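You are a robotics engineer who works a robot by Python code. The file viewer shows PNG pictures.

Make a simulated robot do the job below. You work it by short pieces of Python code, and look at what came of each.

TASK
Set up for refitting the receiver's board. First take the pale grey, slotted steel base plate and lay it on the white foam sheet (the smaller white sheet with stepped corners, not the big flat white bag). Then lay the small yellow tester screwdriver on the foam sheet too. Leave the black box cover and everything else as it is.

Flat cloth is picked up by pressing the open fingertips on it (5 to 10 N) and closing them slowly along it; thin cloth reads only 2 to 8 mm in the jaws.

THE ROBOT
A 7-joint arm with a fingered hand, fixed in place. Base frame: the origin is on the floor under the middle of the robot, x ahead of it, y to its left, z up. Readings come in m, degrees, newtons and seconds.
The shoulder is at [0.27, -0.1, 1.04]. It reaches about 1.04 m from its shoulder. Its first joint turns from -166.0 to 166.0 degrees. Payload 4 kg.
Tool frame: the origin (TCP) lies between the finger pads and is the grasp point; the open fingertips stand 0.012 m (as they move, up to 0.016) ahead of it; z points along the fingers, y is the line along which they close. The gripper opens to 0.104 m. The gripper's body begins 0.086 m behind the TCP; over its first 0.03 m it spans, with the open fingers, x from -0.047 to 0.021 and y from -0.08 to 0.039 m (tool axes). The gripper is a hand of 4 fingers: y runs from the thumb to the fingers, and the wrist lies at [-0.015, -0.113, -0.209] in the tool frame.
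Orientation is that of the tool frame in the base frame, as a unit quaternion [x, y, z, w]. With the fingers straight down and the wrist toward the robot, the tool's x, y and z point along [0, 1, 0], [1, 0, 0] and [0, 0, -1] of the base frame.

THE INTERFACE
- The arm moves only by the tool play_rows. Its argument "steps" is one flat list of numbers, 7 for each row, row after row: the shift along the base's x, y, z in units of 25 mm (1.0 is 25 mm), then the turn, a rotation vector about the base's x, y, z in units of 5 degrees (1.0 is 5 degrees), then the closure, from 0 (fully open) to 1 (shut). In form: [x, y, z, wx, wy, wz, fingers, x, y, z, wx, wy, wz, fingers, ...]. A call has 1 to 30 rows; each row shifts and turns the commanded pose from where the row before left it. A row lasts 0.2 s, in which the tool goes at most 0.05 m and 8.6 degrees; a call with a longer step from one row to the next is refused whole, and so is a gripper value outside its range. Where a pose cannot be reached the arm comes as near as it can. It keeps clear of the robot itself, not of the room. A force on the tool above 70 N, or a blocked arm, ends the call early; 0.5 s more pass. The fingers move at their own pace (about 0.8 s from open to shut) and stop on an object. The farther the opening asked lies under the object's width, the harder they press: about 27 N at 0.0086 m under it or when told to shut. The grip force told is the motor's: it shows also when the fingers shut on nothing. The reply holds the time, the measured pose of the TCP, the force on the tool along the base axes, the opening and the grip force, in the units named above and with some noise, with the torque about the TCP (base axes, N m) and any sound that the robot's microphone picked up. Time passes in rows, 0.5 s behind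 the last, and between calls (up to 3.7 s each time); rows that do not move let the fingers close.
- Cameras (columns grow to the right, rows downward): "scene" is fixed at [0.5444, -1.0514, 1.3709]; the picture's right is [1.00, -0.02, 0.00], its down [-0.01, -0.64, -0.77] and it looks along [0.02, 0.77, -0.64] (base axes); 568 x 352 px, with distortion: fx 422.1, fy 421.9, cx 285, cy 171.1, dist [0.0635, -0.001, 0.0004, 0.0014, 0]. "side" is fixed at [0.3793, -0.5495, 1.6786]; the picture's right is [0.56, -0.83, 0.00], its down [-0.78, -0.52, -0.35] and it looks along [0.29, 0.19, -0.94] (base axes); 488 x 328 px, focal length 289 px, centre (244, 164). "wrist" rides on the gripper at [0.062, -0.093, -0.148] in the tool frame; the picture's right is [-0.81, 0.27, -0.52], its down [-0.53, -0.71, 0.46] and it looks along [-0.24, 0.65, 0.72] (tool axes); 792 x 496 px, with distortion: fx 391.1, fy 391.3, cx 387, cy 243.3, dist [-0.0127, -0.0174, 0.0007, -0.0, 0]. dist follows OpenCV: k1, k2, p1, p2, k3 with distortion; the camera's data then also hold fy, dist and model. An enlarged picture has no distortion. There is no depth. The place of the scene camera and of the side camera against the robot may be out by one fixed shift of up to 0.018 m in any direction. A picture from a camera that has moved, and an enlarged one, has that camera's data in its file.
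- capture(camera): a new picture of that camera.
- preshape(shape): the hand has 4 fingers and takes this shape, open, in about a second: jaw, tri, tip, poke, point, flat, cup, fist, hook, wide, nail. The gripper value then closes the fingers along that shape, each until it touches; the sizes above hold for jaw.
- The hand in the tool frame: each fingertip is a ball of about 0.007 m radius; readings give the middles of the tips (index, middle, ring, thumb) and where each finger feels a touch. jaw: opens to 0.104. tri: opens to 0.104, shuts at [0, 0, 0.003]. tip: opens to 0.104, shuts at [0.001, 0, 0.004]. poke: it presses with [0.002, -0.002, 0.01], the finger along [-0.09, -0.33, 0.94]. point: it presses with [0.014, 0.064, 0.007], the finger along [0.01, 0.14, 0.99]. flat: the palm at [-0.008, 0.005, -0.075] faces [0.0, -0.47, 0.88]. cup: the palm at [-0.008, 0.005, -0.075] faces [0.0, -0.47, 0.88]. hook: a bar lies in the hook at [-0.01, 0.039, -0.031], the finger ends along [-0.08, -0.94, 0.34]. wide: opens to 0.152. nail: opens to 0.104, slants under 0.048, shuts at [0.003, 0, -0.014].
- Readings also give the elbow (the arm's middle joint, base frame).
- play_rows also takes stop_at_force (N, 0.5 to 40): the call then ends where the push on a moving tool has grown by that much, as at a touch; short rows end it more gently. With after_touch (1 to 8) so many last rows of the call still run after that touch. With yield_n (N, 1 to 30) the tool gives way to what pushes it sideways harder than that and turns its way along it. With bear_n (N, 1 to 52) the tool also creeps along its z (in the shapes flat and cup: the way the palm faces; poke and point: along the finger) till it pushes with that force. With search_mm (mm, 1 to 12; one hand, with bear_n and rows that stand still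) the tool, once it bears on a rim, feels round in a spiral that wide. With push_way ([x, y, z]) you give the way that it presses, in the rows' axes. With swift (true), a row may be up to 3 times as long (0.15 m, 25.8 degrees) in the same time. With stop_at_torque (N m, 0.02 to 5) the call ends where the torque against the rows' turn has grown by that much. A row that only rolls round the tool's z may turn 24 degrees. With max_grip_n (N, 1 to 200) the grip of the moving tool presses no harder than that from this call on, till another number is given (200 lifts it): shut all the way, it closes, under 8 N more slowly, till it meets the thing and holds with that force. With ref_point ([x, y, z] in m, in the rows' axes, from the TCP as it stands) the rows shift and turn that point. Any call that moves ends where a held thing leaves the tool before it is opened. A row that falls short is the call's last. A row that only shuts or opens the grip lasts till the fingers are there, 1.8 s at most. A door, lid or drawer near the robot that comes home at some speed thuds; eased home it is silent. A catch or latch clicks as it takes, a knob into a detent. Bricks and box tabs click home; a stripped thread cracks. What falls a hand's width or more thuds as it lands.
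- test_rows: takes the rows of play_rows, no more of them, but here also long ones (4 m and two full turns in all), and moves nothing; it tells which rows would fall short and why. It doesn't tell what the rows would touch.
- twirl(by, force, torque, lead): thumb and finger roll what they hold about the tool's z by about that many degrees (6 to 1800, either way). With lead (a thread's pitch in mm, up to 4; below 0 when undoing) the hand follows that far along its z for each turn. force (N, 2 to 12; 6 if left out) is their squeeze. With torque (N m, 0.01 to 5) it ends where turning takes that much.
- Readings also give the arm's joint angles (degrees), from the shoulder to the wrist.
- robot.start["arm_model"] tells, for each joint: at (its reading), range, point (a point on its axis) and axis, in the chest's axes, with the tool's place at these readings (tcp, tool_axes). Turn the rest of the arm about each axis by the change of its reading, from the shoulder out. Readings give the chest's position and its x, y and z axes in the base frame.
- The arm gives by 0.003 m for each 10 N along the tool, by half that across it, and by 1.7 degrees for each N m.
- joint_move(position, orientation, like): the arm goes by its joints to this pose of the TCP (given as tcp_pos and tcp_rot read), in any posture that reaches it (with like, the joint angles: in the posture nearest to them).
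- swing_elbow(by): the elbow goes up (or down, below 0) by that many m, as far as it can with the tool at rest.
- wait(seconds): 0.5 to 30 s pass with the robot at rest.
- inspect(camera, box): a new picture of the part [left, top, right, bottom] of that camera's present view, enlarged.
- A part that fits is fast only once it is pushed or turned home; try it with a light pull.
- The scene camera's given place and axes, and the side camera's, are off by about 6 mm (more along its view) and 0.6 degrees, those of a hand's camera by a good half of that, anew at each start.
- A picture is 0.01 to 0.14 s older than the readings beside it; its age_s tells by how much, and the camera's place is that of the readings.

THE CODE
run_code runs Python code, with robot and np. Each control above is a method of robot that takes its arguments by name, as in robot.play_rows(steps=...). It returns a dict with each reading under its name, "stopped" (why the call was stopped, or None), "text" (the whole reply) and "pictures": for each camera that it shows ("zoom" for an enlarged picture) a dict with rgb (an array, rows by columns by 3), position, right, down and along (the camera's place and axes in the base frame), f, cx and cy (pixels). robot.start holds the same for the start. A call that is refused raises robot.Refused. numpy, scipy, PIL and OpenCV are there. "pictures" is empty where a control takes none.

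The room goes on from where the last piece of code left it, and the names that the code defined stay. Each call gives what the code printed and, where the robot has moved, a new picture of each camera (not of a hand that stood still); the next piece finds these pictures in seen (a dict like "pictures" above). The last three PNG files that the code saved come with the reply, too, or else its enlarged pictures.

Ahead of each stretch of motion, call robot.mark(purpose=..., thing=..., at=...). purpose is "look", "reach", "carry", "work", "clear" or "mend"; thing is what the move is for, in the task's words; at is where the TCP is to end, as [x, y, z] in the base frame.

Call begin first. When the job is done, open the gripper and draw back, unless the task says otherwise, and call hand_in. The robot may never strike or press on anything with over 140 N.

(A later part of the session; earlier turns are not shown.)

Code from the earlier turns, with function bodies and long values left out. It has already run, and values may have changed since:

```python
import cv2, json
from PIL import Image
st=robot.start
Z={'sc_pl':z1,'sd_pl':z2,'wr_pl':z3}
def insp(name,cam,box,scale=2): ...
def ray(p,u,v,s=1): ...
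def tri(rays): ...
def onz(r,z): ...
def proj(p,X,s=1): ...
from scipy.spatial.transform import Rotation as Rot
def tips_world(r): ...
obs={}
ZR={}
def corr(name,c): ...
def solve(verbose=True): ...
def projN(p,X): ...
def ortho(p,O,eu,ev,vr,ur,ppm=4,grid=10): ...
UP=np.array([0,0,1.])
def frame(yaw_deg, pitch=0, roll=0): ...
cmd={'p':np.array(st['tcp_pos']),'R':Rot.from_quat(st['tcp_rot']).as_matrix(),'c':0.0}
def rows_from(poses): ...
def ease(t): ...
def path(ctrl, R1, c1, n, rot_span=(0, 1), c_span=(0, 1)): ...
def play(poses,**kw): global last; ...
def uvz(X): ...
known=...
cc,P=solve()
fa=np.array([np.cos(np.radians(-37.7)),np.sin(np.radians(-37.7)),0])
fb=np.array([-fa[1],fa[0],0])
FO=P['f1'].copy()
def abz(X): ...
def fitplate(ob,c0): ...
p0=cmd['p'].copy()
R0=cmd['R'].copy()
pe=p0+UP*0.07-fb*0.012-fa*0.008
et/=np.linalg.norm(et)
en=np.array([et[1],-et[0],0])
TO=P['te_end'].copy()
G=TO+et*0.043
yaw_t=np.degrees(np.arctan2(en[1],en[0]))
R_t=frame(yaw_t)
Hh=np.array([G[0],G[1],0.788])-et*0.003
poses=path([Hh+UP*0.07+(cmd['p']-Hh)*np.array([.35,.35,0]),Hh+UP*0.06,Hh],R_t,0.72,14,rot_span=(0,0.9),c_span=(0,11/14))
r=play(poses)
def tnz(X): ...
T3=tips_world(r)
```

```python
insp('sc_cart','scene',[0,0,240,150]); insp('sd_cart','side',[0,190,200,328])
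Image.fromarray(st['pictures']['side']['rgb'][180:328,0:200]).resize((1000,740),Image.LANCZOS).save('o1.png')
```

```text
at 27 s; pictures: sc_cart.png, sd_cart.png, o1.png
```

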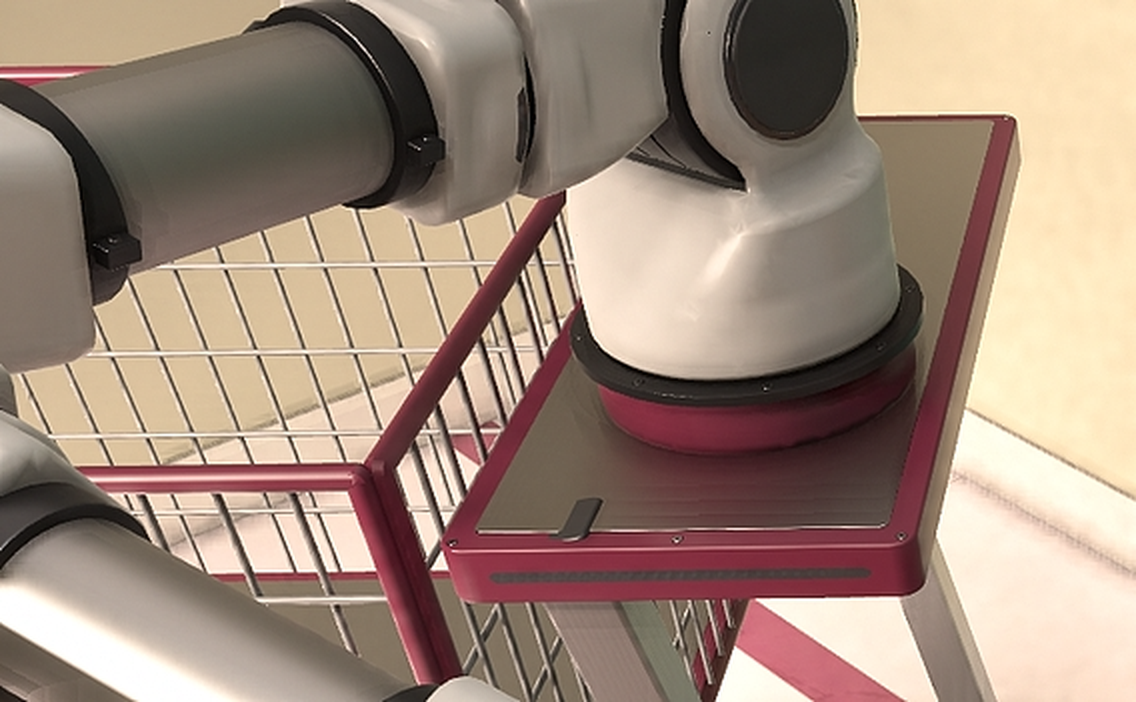

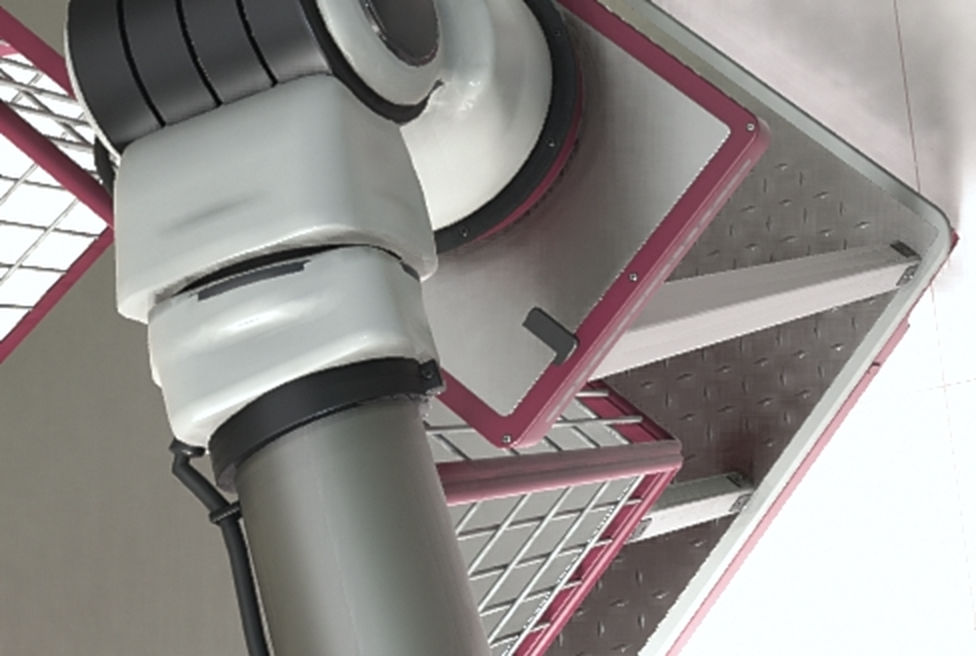

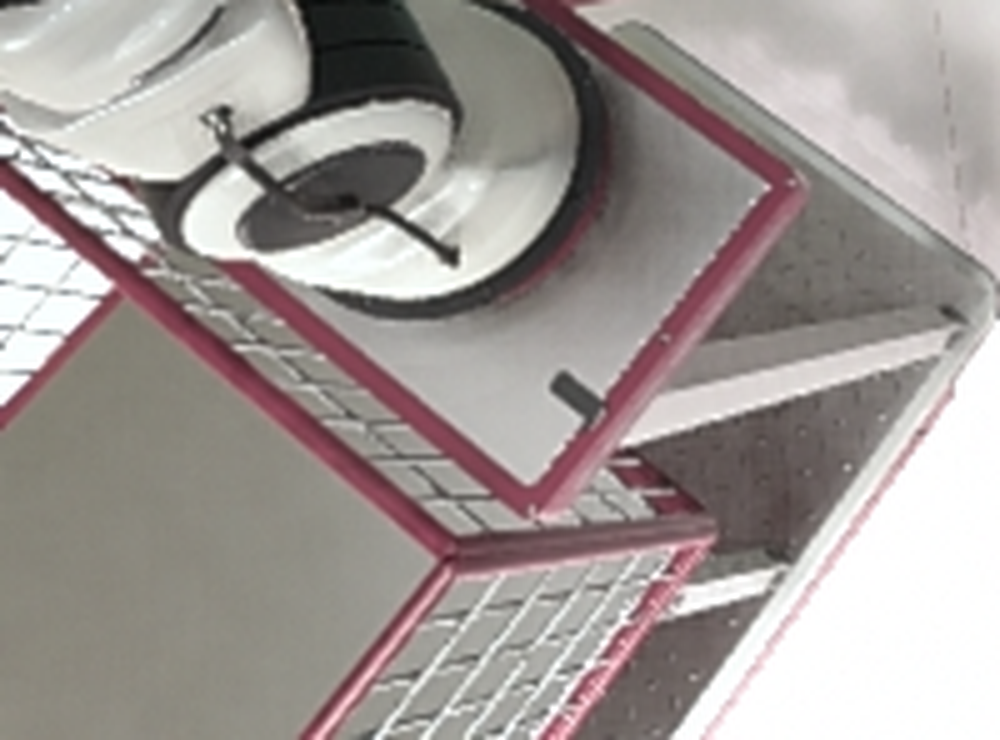

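```python
Z['sd_0']=st['pictures']['side']; Z['sc_0']=st['pictures']['scene']
print('cart corner',tri([ray(corr('sc_cart',cc),368,470,2),ray(corr('sd_0',cc),450/5-.4,180+553/5-.4,1)]))
print('stand corner',tri([ray(corr('sc_cart',cc),453,542,2),ray(corr('sd_cart',cc),506,440,2)]))
obs['te_tip'].append(('wr_h3',15,101,1,1.5)); obs['te_sleeve'].append(('wr_h3',71,135,1,2.5))
obs['te_neck']=[('sc_te',536,315,2,3),('sd_te',436,328,2,2),('wr_h3',248,236,1,2.5)]
obs['te_clip']=[('sc_te',551,433,2,4),('sd_te',564,389,2,2),('wr_h3',377,291,1,2)]
known+=[(T3[3],'sc_h3',419,356,2,6),(T3[0],'wr_h3',475,166,1,5),(T3[3],'wr_h3',432,331,1,6)]
cc2,P2=solve(False)
for k in ('te_tip','te_sleeve','te_neck','te_clip','te_end'): print(k,P2[k],tnz(P2[k]))
for Xk,a,u,v,ss,w in known[-3:]: print(a,(proj(corr(a,cc2),Xk,ss)-[u,v]).round(1))
# the tester against the tips, by the wrist camera alone
pw=corr('wr_h3',cc2)
for z in (0.755,0.7577,0.760):
    print(z,[tnz(onz(ray(pw,u,v),z)) for u,v in ((15,101),(248,236),(333,283))])
print('tips by picture',tnz(onz(ray(pw,475,166),T3[0][2])),tnz(onz(ray(pw,432,331),T3[3][2])))
```

```text
cart corner (array([ 0.127 , -0.2479,  0.8913]), [np.float64(0.002110284948238518), np.float64(0.002110284948238462)])
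stand corner (array([ 0.1566, -0.2574,  0.8583]), [np.float64(0.00020462055007006426), np.float64(0.00020462055007003998)])
te_tip [ 0.4771 -0.5389  0.7574] [136.3  -1.4  -0.2]
te_sleeve [ 0.4788 -0.5529  0.759 ] [122.2  -1.7   1.3]
te_neck [ 0.486  -0.6007  0.7568] [73.8 -1.4 -0.9]
te_clip [ 0.4905 -0.6341  0.7662] [40.2 -1.8  8.5]
te_end [ 0.4959 -0.6722  0.7579] [ 1.6 -2.   0.2]
sc_h3 [-3.3 -4.7]
wr_h3 [-7.6 -4.1]
wr_h3 [-12.3  -2. ]
0.755 [array([136.9,  -0.1,  -2.7]), array([73.7, -0.4, -2.7]), array([48.3,  0.1, -2.7])]
0.7577 [array([136.3,  -1.5,   0. ]), array([74.1, -1.8,  0. ]), array([49.1, -1.3,  0. ])]
0.76 [array([135.8,  -2.7,   2.3]), array([74.4, -3. ,  2.3]), array([49.7, -2.5,  2.3])]
tips by picture [39.9 21.3 42.9] [ 38.9 -23.   44.6]
at 27 s; pictures: none, as the robot has not moved
```

```python
p0=cmd['p'].copy()
dz=[0.004,0.009,0.014,0.019,0.024,0.029,0.033,0.036,0.0385,0.0405,0.042,0.0435,0.045,0.0465,0.048]
poses=[(p0-UP*d+et*0.003*min(1,d/0.025),R_t,0.72 if i<1 else 0.755) for i,d in enumerate(dz)]
r=play(poses,stop_at_force=3); r_d=r
print([tnz(t) for t in tips_world(r)])
insp('wr_d','wrist',[280,220,520,370],1); insp('sc_d','scene',[200,258,295,322])
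```

```text
clock: 30.5
tcp_pos: [0.4925, -0.6319, 0.7435]
tcp_rot: [0.652, 0.758, 0.004, -0.001]
force: [-0.1, -0.6, 0.9]
torque: [0.04, -0.02, -0.04]
gripper_width: 0.0258
gripper_force: 0.0
shape: nail
fingertips: [[0.0016, 0.0197, -0.0138], [-0.0091, -0.0042, -0.0479], [-0.0246, -0.007, -0.0562], [0.0025, -0.0206, -0.0158]]
touch: [[0.0062, 0.0162, -0.0068], -, -, -]
joint angles: [122.8, 84.1, 72.2, 99.2, -57.2, 43.2, -50.3]
elbow: [0.0741, -0.4772, 1.0714]
joints allow a turn about the tool's z of: [30.0, -140.0]
chest position: [0.2718, -0.0037, 1.039]
chest axes: [[1.0, 0.0, -0.0011], [0.0, 1.0, 0.0024], [0.0011, -0.0024, 1.0]]
stopped in row 15: the force on the tool changed by as much as was asked; the commanded pose now lies on the row's line, as far along as the tool got
[array([43.6, 20.1, -0.3]), array([32.6, -3.9, 33.7]), array([17. , -6.7, 41.8]), array([ 44.3, -20.2,   1.6])]
at 30 s; pictures: scene, wrist, side, wr_d.png, sc_d.png
```

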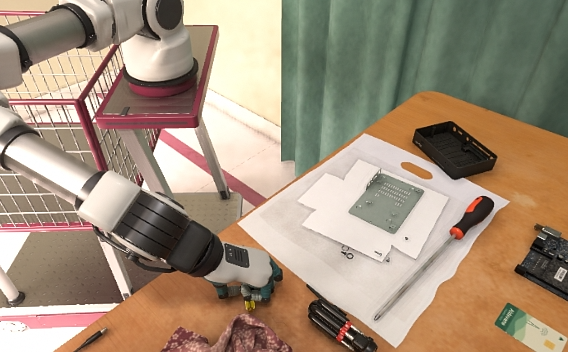

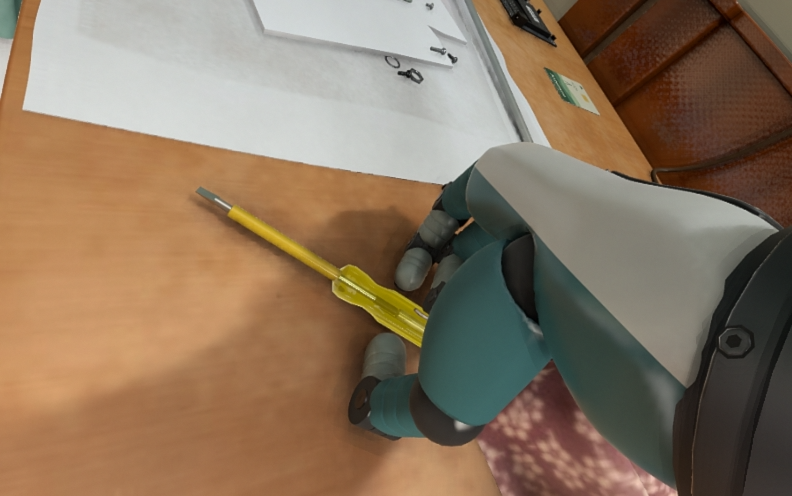

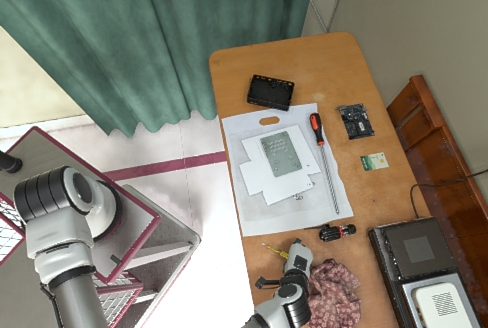

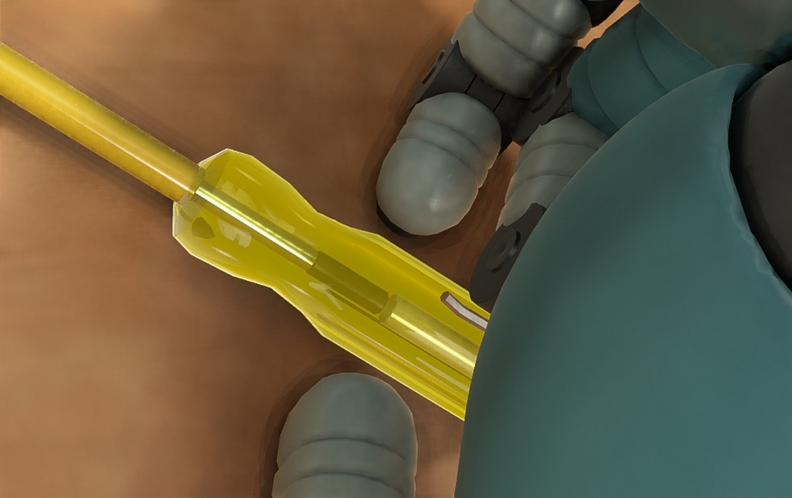

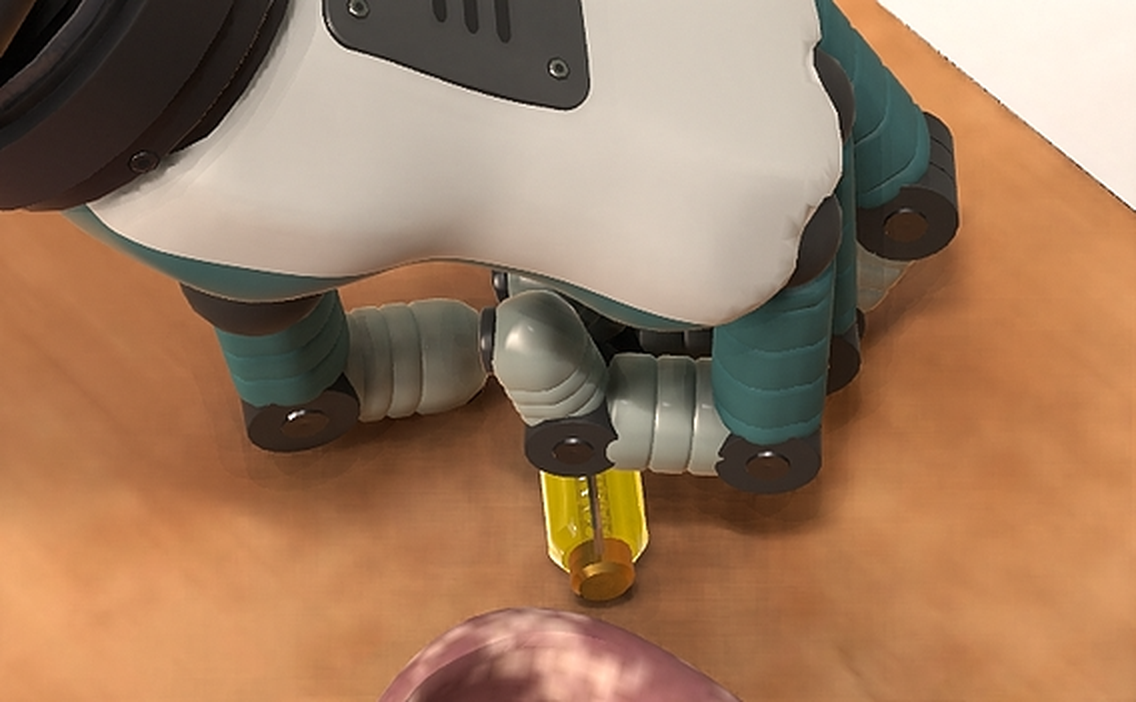

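```python
r=play([(cmd['p'],cmd['R'],1.0)],max_grip_n=6,bear_n=3); r_e=r
cmd.update(p=np.array(r['tcp_pos']),R=Rot.from_quat(r['tcp_rot']).as_matrix())
print([tnz(t) for t in tips_world(r)])
insp('wr_e','wrist',[280,220,520,370],1)
```

```text
clock: 32.0
tcp_pos: [0.4926, -0.632, 0.7431]
tcp_rot: [0.652, 0.758, 0.005, -0.002]
force: [1.4, -0.2, 2.6]
torque: [-0.01, -0.03, -0.01]
gripper_width: 0.0105
gripper_force: 6.6
shape: nail
fingertips: [[0.0036, 0.0109, -0.0139], [-0.0087, -0.0036, -0.0525], [-0.0255, -0.0071, -0.0598], [0.003, -0.0137, -0.0155]]
touch: [[0.0037, 0.0087, -0.0118], -, -, [0.0027, -0.0084, -0.016]]
joint angles: [122.8, 84.2, 72.2, 99.2, -57.1, 43.2, -50.3]
elbow: [0.0741, -0.4772, 1.0714]
joints allow a turn about the tool's z of: [30.0, -140.0]
chest position: [0.2718, -0.0036, 1.039]
chest axes: [[1.0, 0.0, -0.0011], [0.0, 1.0, 0.0024], [0.0011, -0.0024, 1.0]]
[array([45.4, 11.4, -0.6]), array([32.7, -3.3, 37.8]), array([15.8, -6.7, 45. ]), array([ 44.7, -13.2,   0.9])]
at 32 s; pictures: scene, wrist, side, wr_e.png
```

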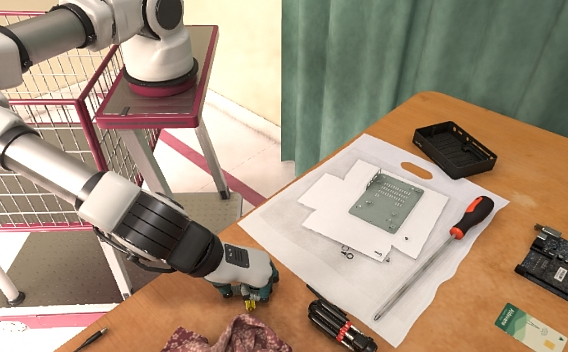

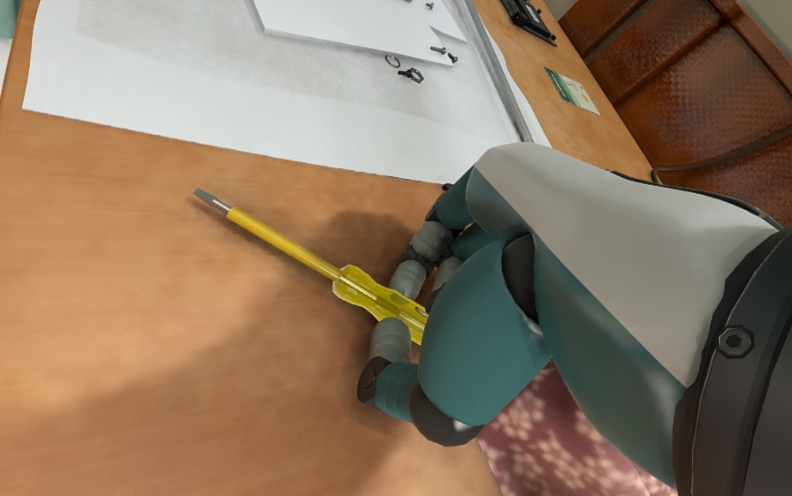

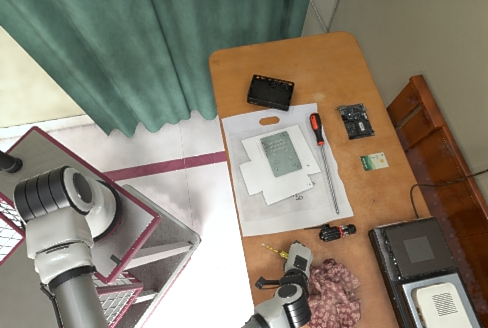

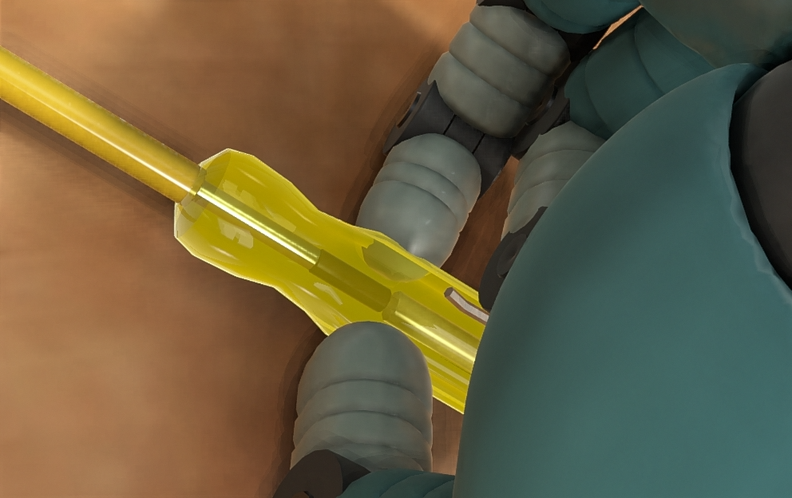

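```python
Gp=FO+fa*0.029-fb*0.182
robot.mark(purpose='carry',thing='yellow tester screwdriver',at=[float(Gp[0]),float(Gp[1]),0.749])
p0=cmd['p'].copy(); R0=cmd['R'].copy()
r=play([(p0+UP*d,R0,1.0) for d in (0.004,0.012,0.020,0.028,0.033)]); r_f=r
print([tnz(t) for t in tips_world(r)])
insp('wr_f','wrist',[170,170,530,395],1)
robot_=None
for n,cam,box in (('sd_fo2','side',[205,108,355,214]),('sc_fo2','scene',[280,145,480,275])):
    Z[n]=robot.inspect(camera=cam,box=box)['pictures']['zoom']
Image.fromarray(np.hstack([ortho(corr(n,cc2),FO,fb,fa,(-60,230),(-270,20),2) for n in ('sd_fo2','sc_fo2')])).save('o1.png')
insp('sc_f','scene',[190,235,310,315])
```

```text
clock: 33.3
tcp_pos: [0.4919, -0.6304, 0.7744]
tcp_rot: [0.651, 0.759, 0.004, -0.001]
force: [-0.4, -0.2, -0.1]
torque: [0.01, -0.01, 0.04]
gripper_width: 0.01
gripper_force: 6.5
shape: nail
fingertips: [[0.0036, 0.0109, -0.0139], [-0.0089, -0.0026, -0.0582], [-0.025, -0.005, -0.0658], [0.0031, -0.013, -0.0154]]
touch: [[0.0042, 0.0062, -0.0144], -, -, [0.0031, -0.0083, -0.0152]]
joint angles: [123.3, 81.4, 74.1, 100.1, -54.9, 44.6, -49.6]
elbow: [0.0716, -0.4741, 1.0954]
joints allow a turn about the tool's z of: [30.0, -140.0]
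chest position: [0.2718, -0.0036, 1.039]
chest axes: [[1.0, 0.0, -0.0011], [0.0, 1.0, 0.0024], [0.0011, -0.0024, 1.0]]
[array([47.2, 10.9, 30.7]), array([34.3, -2.7, 74.9]), array([18.1, -5. , 82.3]), array([ 46.5, -13. ,  32.1])]
at 33 s; pictures: scene, wrist, side, wr_f.png, o1.png, sc_f.png
```

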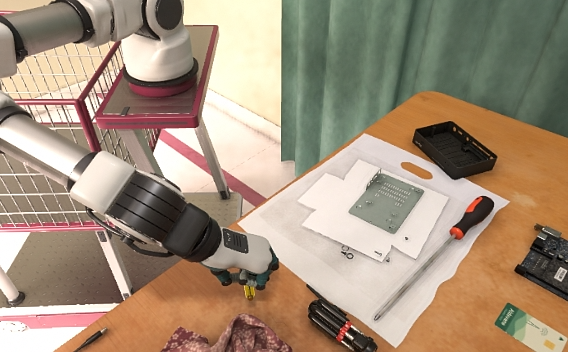

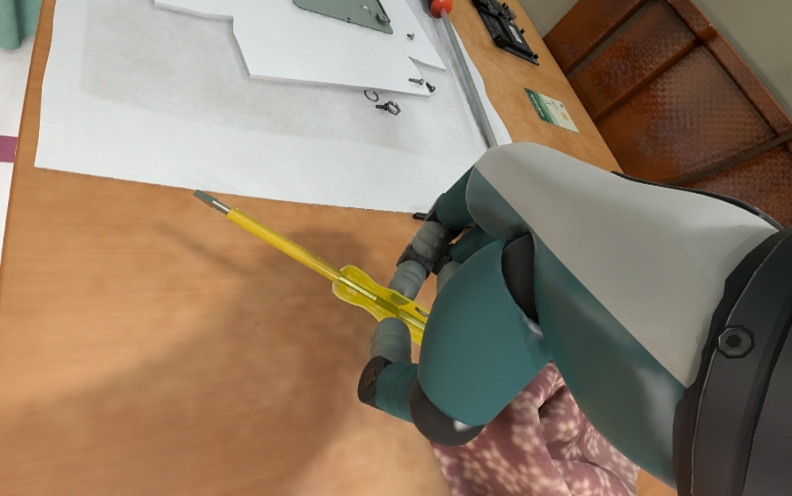

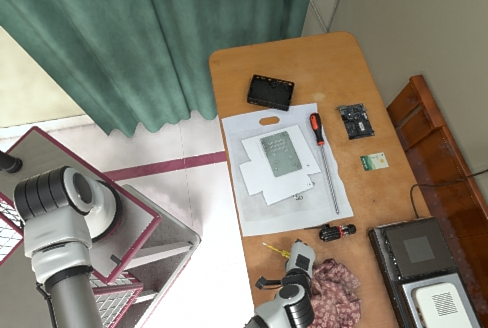

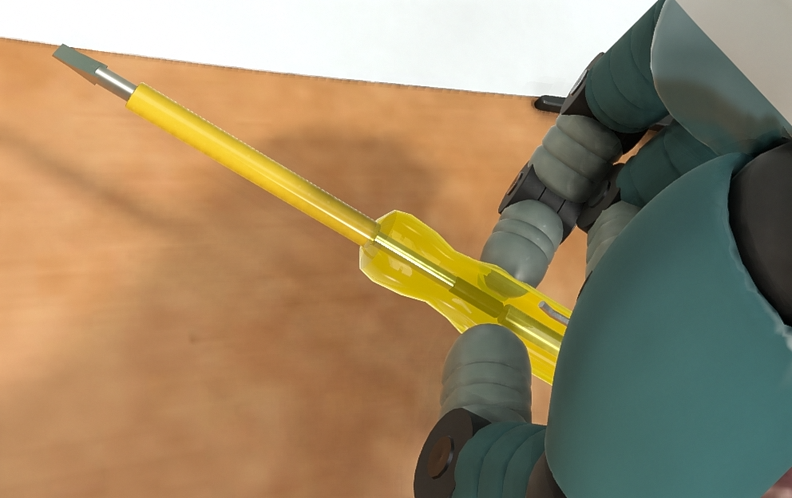

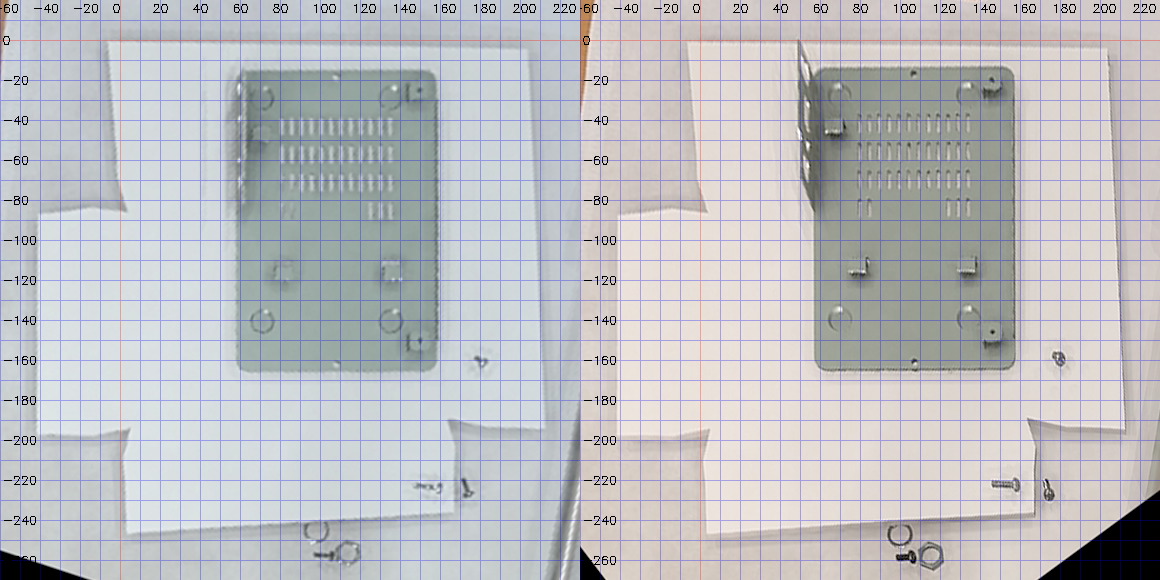

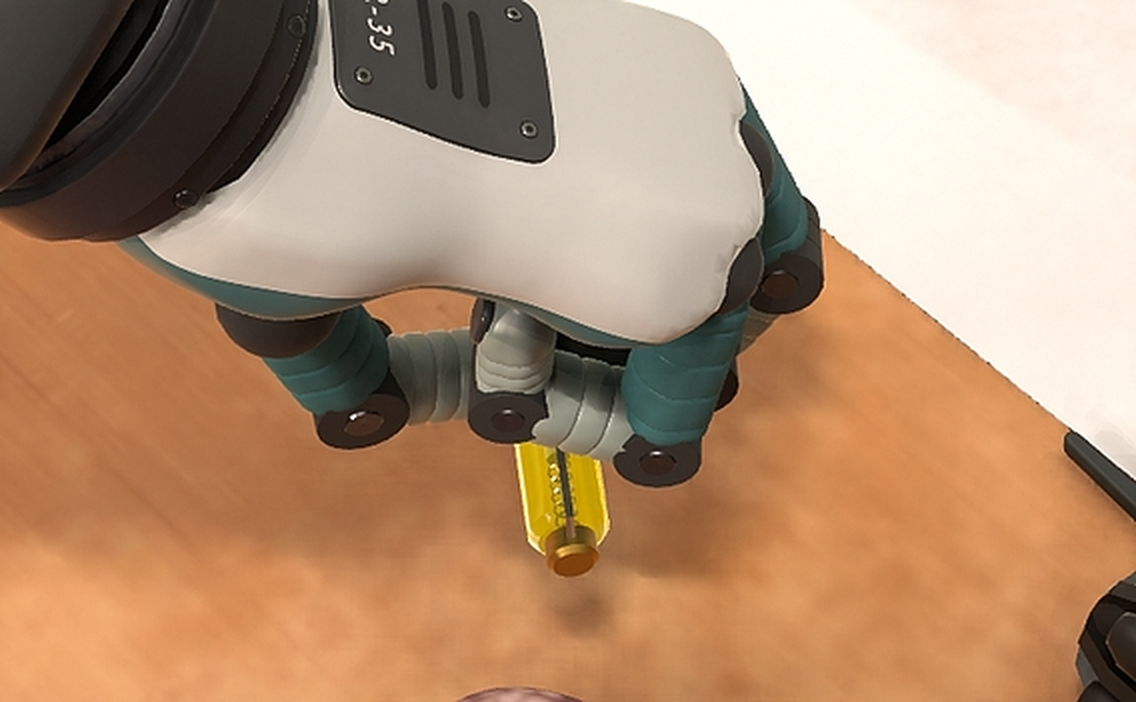

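```python
R_q=frame(-37.7-0.5)
q=FO+fa*0.031-fb*0.186; q[2]=0.757
d=q-cmd['p']; dh=d*np.array([1,1,0])
poses=path([cmd['p']+dh*0.15+UP*0.018,cmd['p']+dh+UP*0.025,q],R_q,1.0,13,rot_span=(0,0.9))
t=robot.test_rows(steps=rows_from(poses))['text']; print(t)
assert t.startswith('every row')
r=play(poses); print([abz(t) for t in tips_world(r)])
```

```text
every row is in reach
fingertips at the last pose, as now bent (base frame): [[0.657, -0.461, 0.77], [0.638, -0.463, 0.814], [0.627, -0.474, 0.821], [0.638, -0.447, 0.772]]
clock: 36.5
tcp_pos: [0.6457, -0.4573, 0.7563]
tcp_rot: [0.899, 0.438, -0.003, 0.001]
force: [0.9, 0.2, 0.7]
torque: [0.03, 0.0, 0.0]
gripper_width: 0.0096
gripper_force: 5.9
shape: nail
fingertips: [[0.0036, 0.0109, -0.0139], [-0.0089, -0.0026, -0.0582], [-0.025, -0.005, -0.0658], [0.0031, -0.013, -0.0154]]
touch: [[0.0037, 0.0062, -0.0136], -, -, [0.0034, -0.0083, -0.015]]
joint angles: [48.1, 41.1, 1.4, 130.2, -9.2, -28.3, 0.1]
elbow: [0.4773, -0.3269, 1.3304]
joints allow a turn about the tool's z of: [50.0, -40.0]
chest position: [0.2727, -0.0013, 1.0395]
chest axes: [[1.0, 0.0001, -0.0017], [-0.0001, 1.0, 0.0018], [0.0017, -0.0018, 1.0]]
[array([  41.4, -183. ,   15.3]), array([  27.9, -195.1,   59.6]), array([  25.4, -211.2,   67.3]), array([  17.5, -183.3,   16.8])]
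at 37 s; pictures: scene, wrist, side
```

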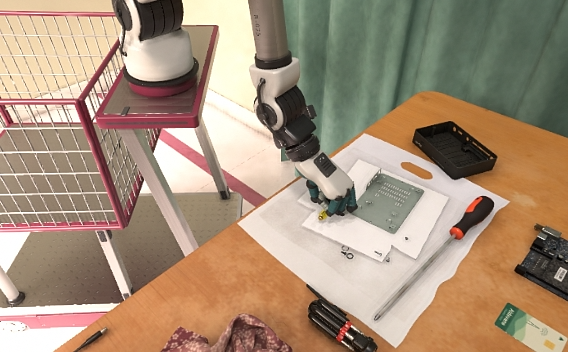

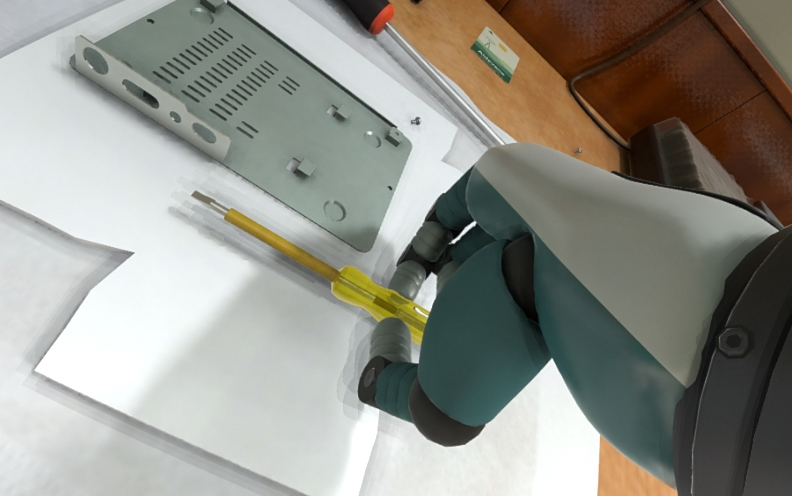

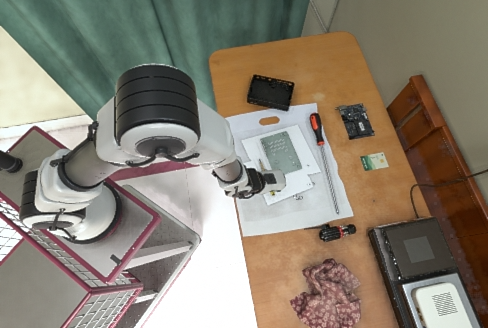

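```python
p0=cmd['p'].copy()
r=play([(p0-UP*d,R_q,1.0) for d in (0.003,0.0055,0.007,0.008,0.009,0.010,0.011,0.012)],stop_at_force=2)
print([abz(t) for t in tips_world(r)])
insp('wr_q','wrist',[170,170,530,395],1)
```

```text
clock: 38.5
tcp_pos: [0.6469, -0.4569, 0.7475]
tcp_rot: [0.899, 0.438, -0.002, 0.002]
force: [0.2, 0.3, 1.4]
torque: [-0.03, 0.02, 0.02]
gripper_width: 0.0094
gripper_force: 6.1
shape: nail
fingertips: [[0.0036, 0.0109, -0.0139], [-0.0093, -0.0031, -0.0588], [-0.025, -0.0041, -0.0656], [0.0029, -0.014, -0.0154]]
touch: [[0.0041, 0.0054, -0.014], -, -, [0.0024, -0.0073, -0.015]]
joint angles: [48.0, 42.4, 1.2, 129.9, -9.1, -29.3, 0.0]
elbow: [0.4827, -0.3329, 1.3264]
joints allow a turn about the tool's z of: [50.0, -40.0]
chest position: [0.2727, -0.0013, 1.0395]
chest axes: [[1.0, 0.0, -0.0016], [0.0, 1.0, 0.0017], [0.0016, -0.0017, 1.0]]
stopped in row 7: the force on the tool changed by as much as was asked; the commanded pose now lies on the row's line, as far along as the tool got
[array([  42.1, -181.9,    6.5]), array([  27.9, -194.5,   51.4]), array([  26.8, -210.2,   58.3]), array([  17.2, -182.5,    7.9])]
at 39 s; pictures: scene, wrist, side, wr_q.png
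```

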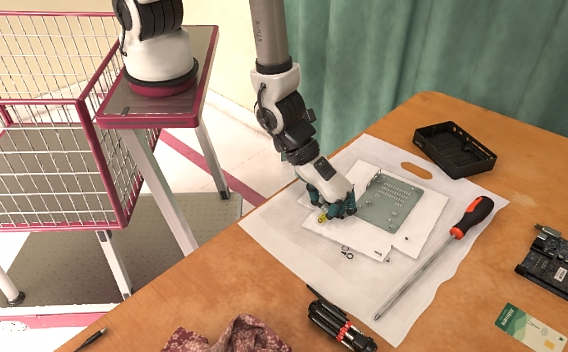

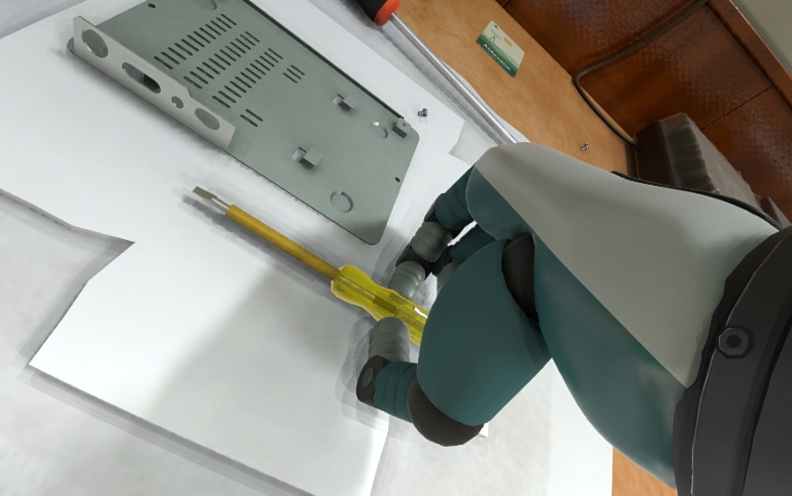

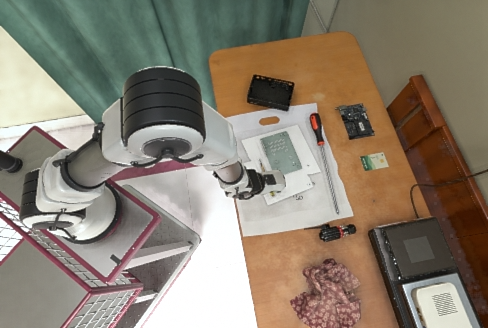

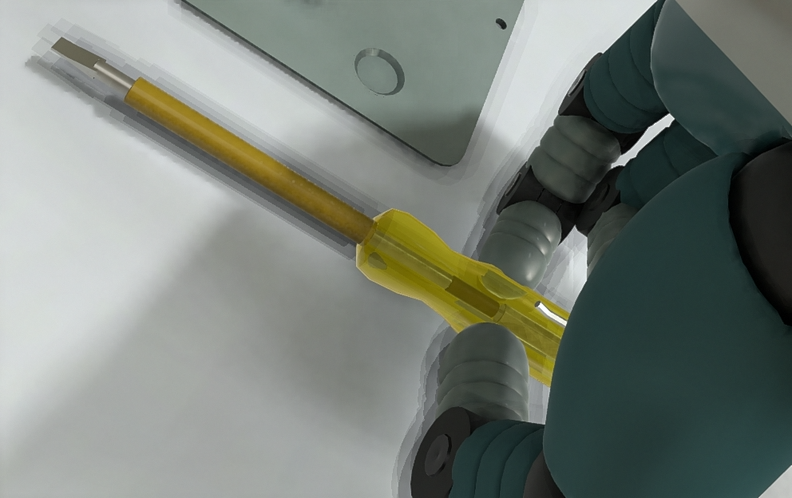

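```python
p0=cmd['p'].copy(); R0=cmd['R'].copy()
pe=p0+UP*0.16-fa*0.05+fb*0.02
robot.mark(purpose='clear',thing='yellow tester screwdriver',at=[float(v) for v in pe])
a=[(p0,R0,0.88),(p0+UP*0.0004,R0,0.83),(p0+UP*0.001,R0,0.78),(p0+UP*0.003,R0,0.73),(p0+UP*0.010,R0,0.73),(p0+UP*0.022,R0,0.73),(p0+UP*0.040,R0,0.68)]
for z,h,c in ((0.063,0.06,0.56),(0.088,0.2,0.42),(0.112,0.4,0.28),(0.133,0.63,0.14),(0.149,0.84,0.0),(0.158,0.97,0.0),(0.16,1,0.0)):
    a.append((p0+UP*z+h*(-fa*0.05+fb*0.02),R0,c))
r=play(a)
insp('sc_end','scene',[280,110,505,275]); insp('sd_end','side',[205,65,385,214])
```

```text
clock: 42.2
tcp_pos: [0.6186, -0.4115, 0.9066]
tcp_rot: [0.899, 0.438, -0.002, 0.002]
force: [0.3, 0.5, -0.3]
torque: [-0.02, 0.0, -0.02]
gripper_width: 0.0967
gripper_force: 0.0
shape: nail
fingertips: [[-0.0007, 0.0579, 0.0017], [-0.0086, -0.0044, -0.0466], [-0.0248, -0.0076, -0.0554], [0.001, -0.0597, 0.0013]]
joint angles: [51.2, 15.6, 6.7, 138.4, -12.0, -10.9, 5.2]
elbow: [0.3697, -0.2168, 1.4382]
joints allow a turn about the tool's z of: [230.0, -230.0]
chest position: [0.2726, -0.001, 1.0395]
chest axes: [[1.0, 0.0, -0.0015], [0.0, 1.0, 0.0015], [0.0015, -0.0015, 1.0]]
at 43 s; pictures: scene, wrist, side, sc_end.png, sd_end.png
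```

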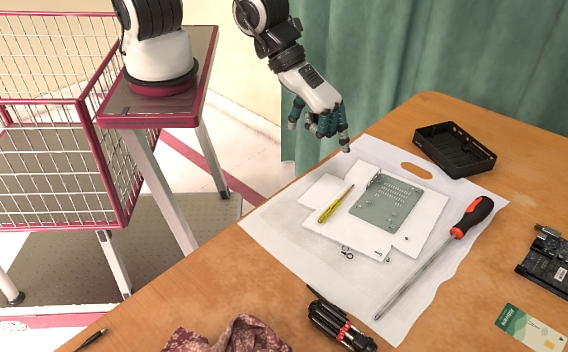

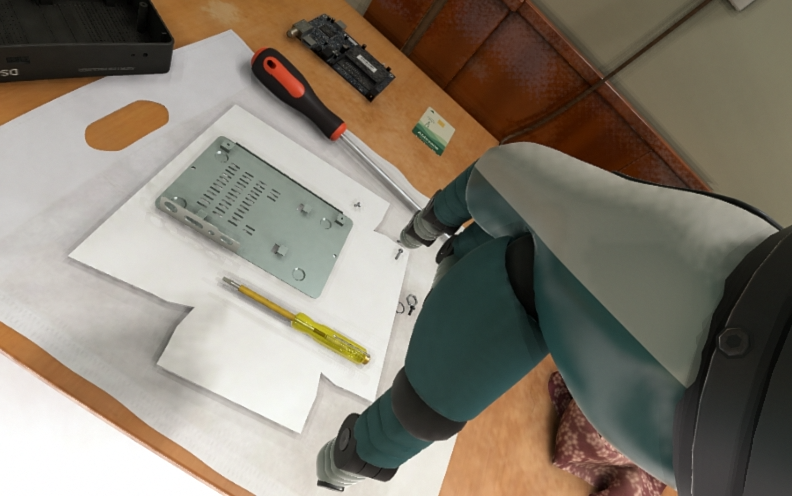

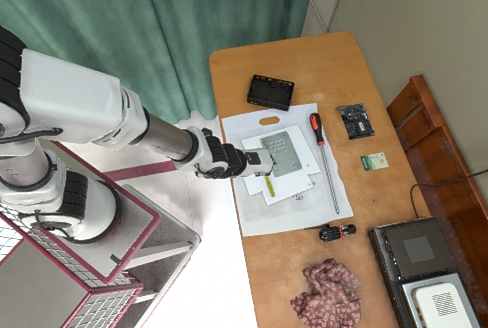

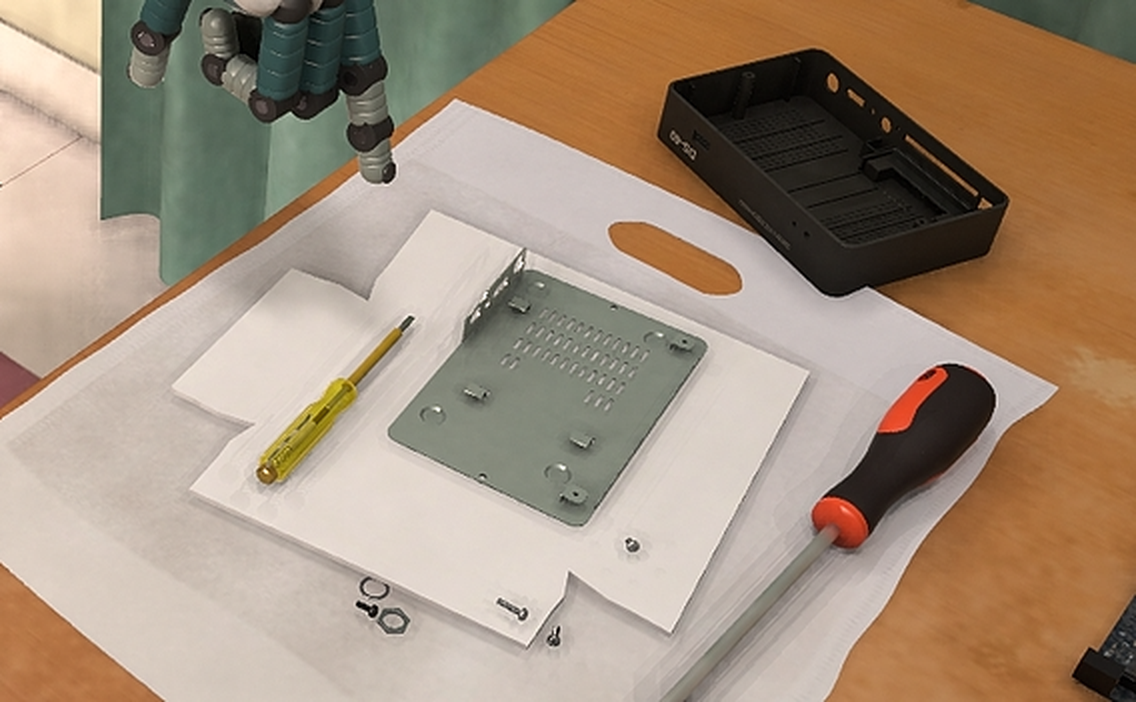

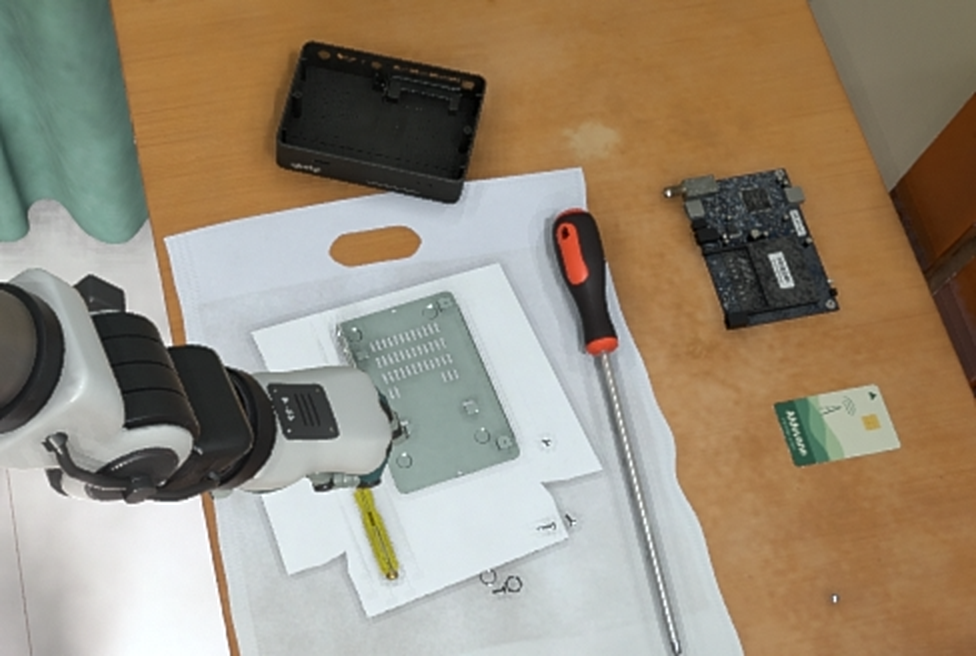

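```python
old=Z['sc_end']
insp('sc_end2','scene',[280,110,505,275]); insp('sc_pl3','scene',[400,95,510,185],1); insp('sc_fo3','scene',[280,145,480,275])
def ycen(z):
    h=cv2.cvtColor(np.ascontiguousarray(z['rgb']),cv2.COLOR_RGB2HSV); m=(h[...,0]>21)&(h[...,0]<35)&(h[...,1]>150); m[:150]=0; m[:,230:]=0; m[:,:110]=0
    return np.argwhere(m).mean(0)
print('tester centroid px',ycen(old),ycen(Z['sc_end2']))
def dark(z):
    g=z['rgb'].max(2)<75; g[:205]=0; g[:,:150]=0; g[:,480:]=0
    y,x=np.nonzero(g); return x.max(),y.max()
print('cover right/bottom px',dark(Z['sc_pl']),dark(Z['sc_pl3']),'mm per px ~',1100/Z['sc_pl']['f'])
Image.fromarray(np.hstack([Z['sc_pl']['rgb'],Z['sc_pl3']['rgb']])).save('o1.png')
Image.fromarray(np.hstack([ortho(corr(n,cc2),FO,fb,fa,(-60,230),(-270,20),2) for n in ('sc_fo','sc_fo3')])).save('o2.png')
```

```text
tester centroid px [211.7708 156.7091] [211.9649 156.5162]
cover right/bottom px (np.int64(441), np.int64(328)) (np.int64(445), np.int64(330)) mm per px ~ 0.6643715648970224
at 46 s; pictures: sc_fo3.png, o1.png, o2.png
```

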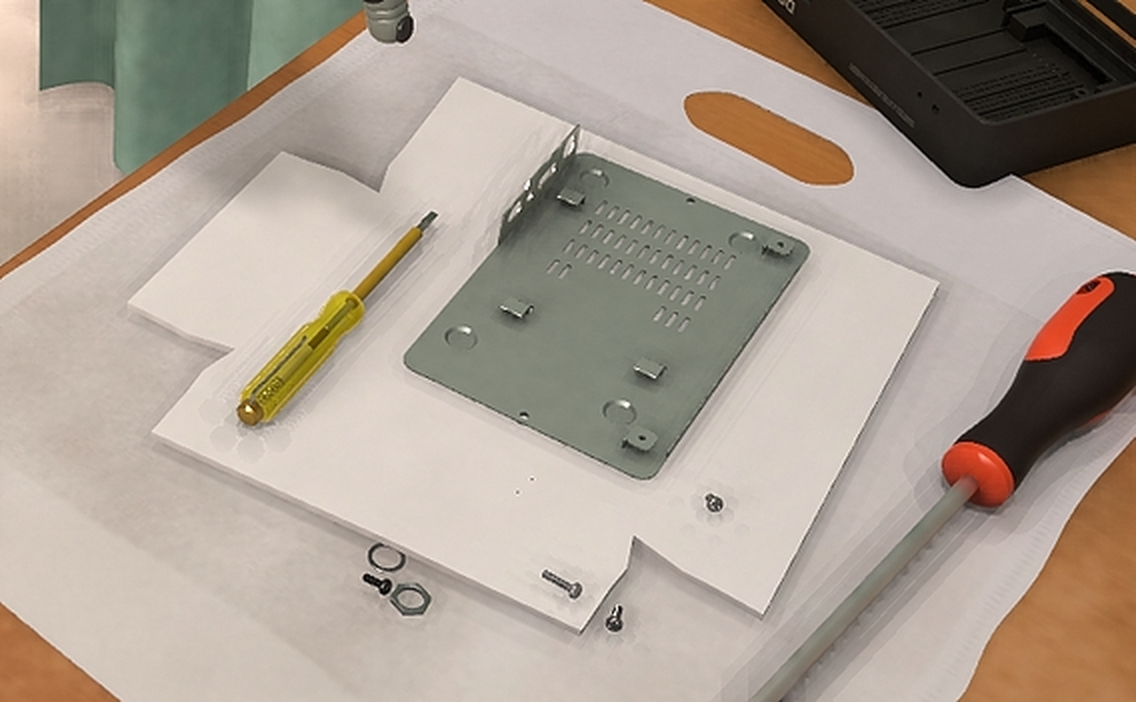

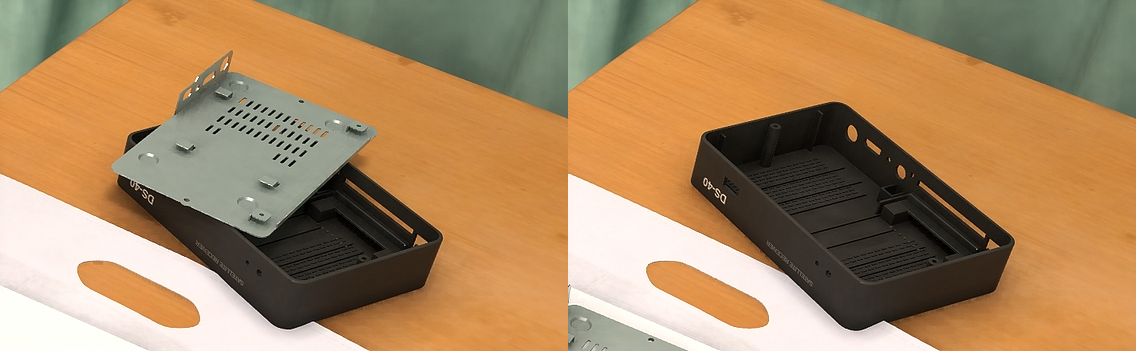

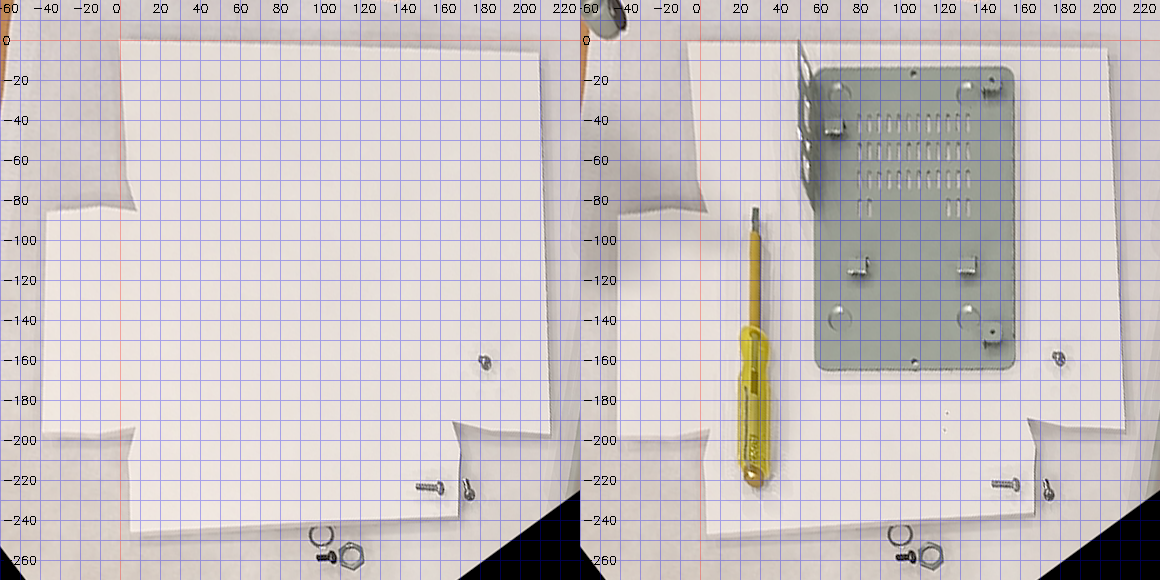

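Request:
hand_in()

```text
Handed in.
```

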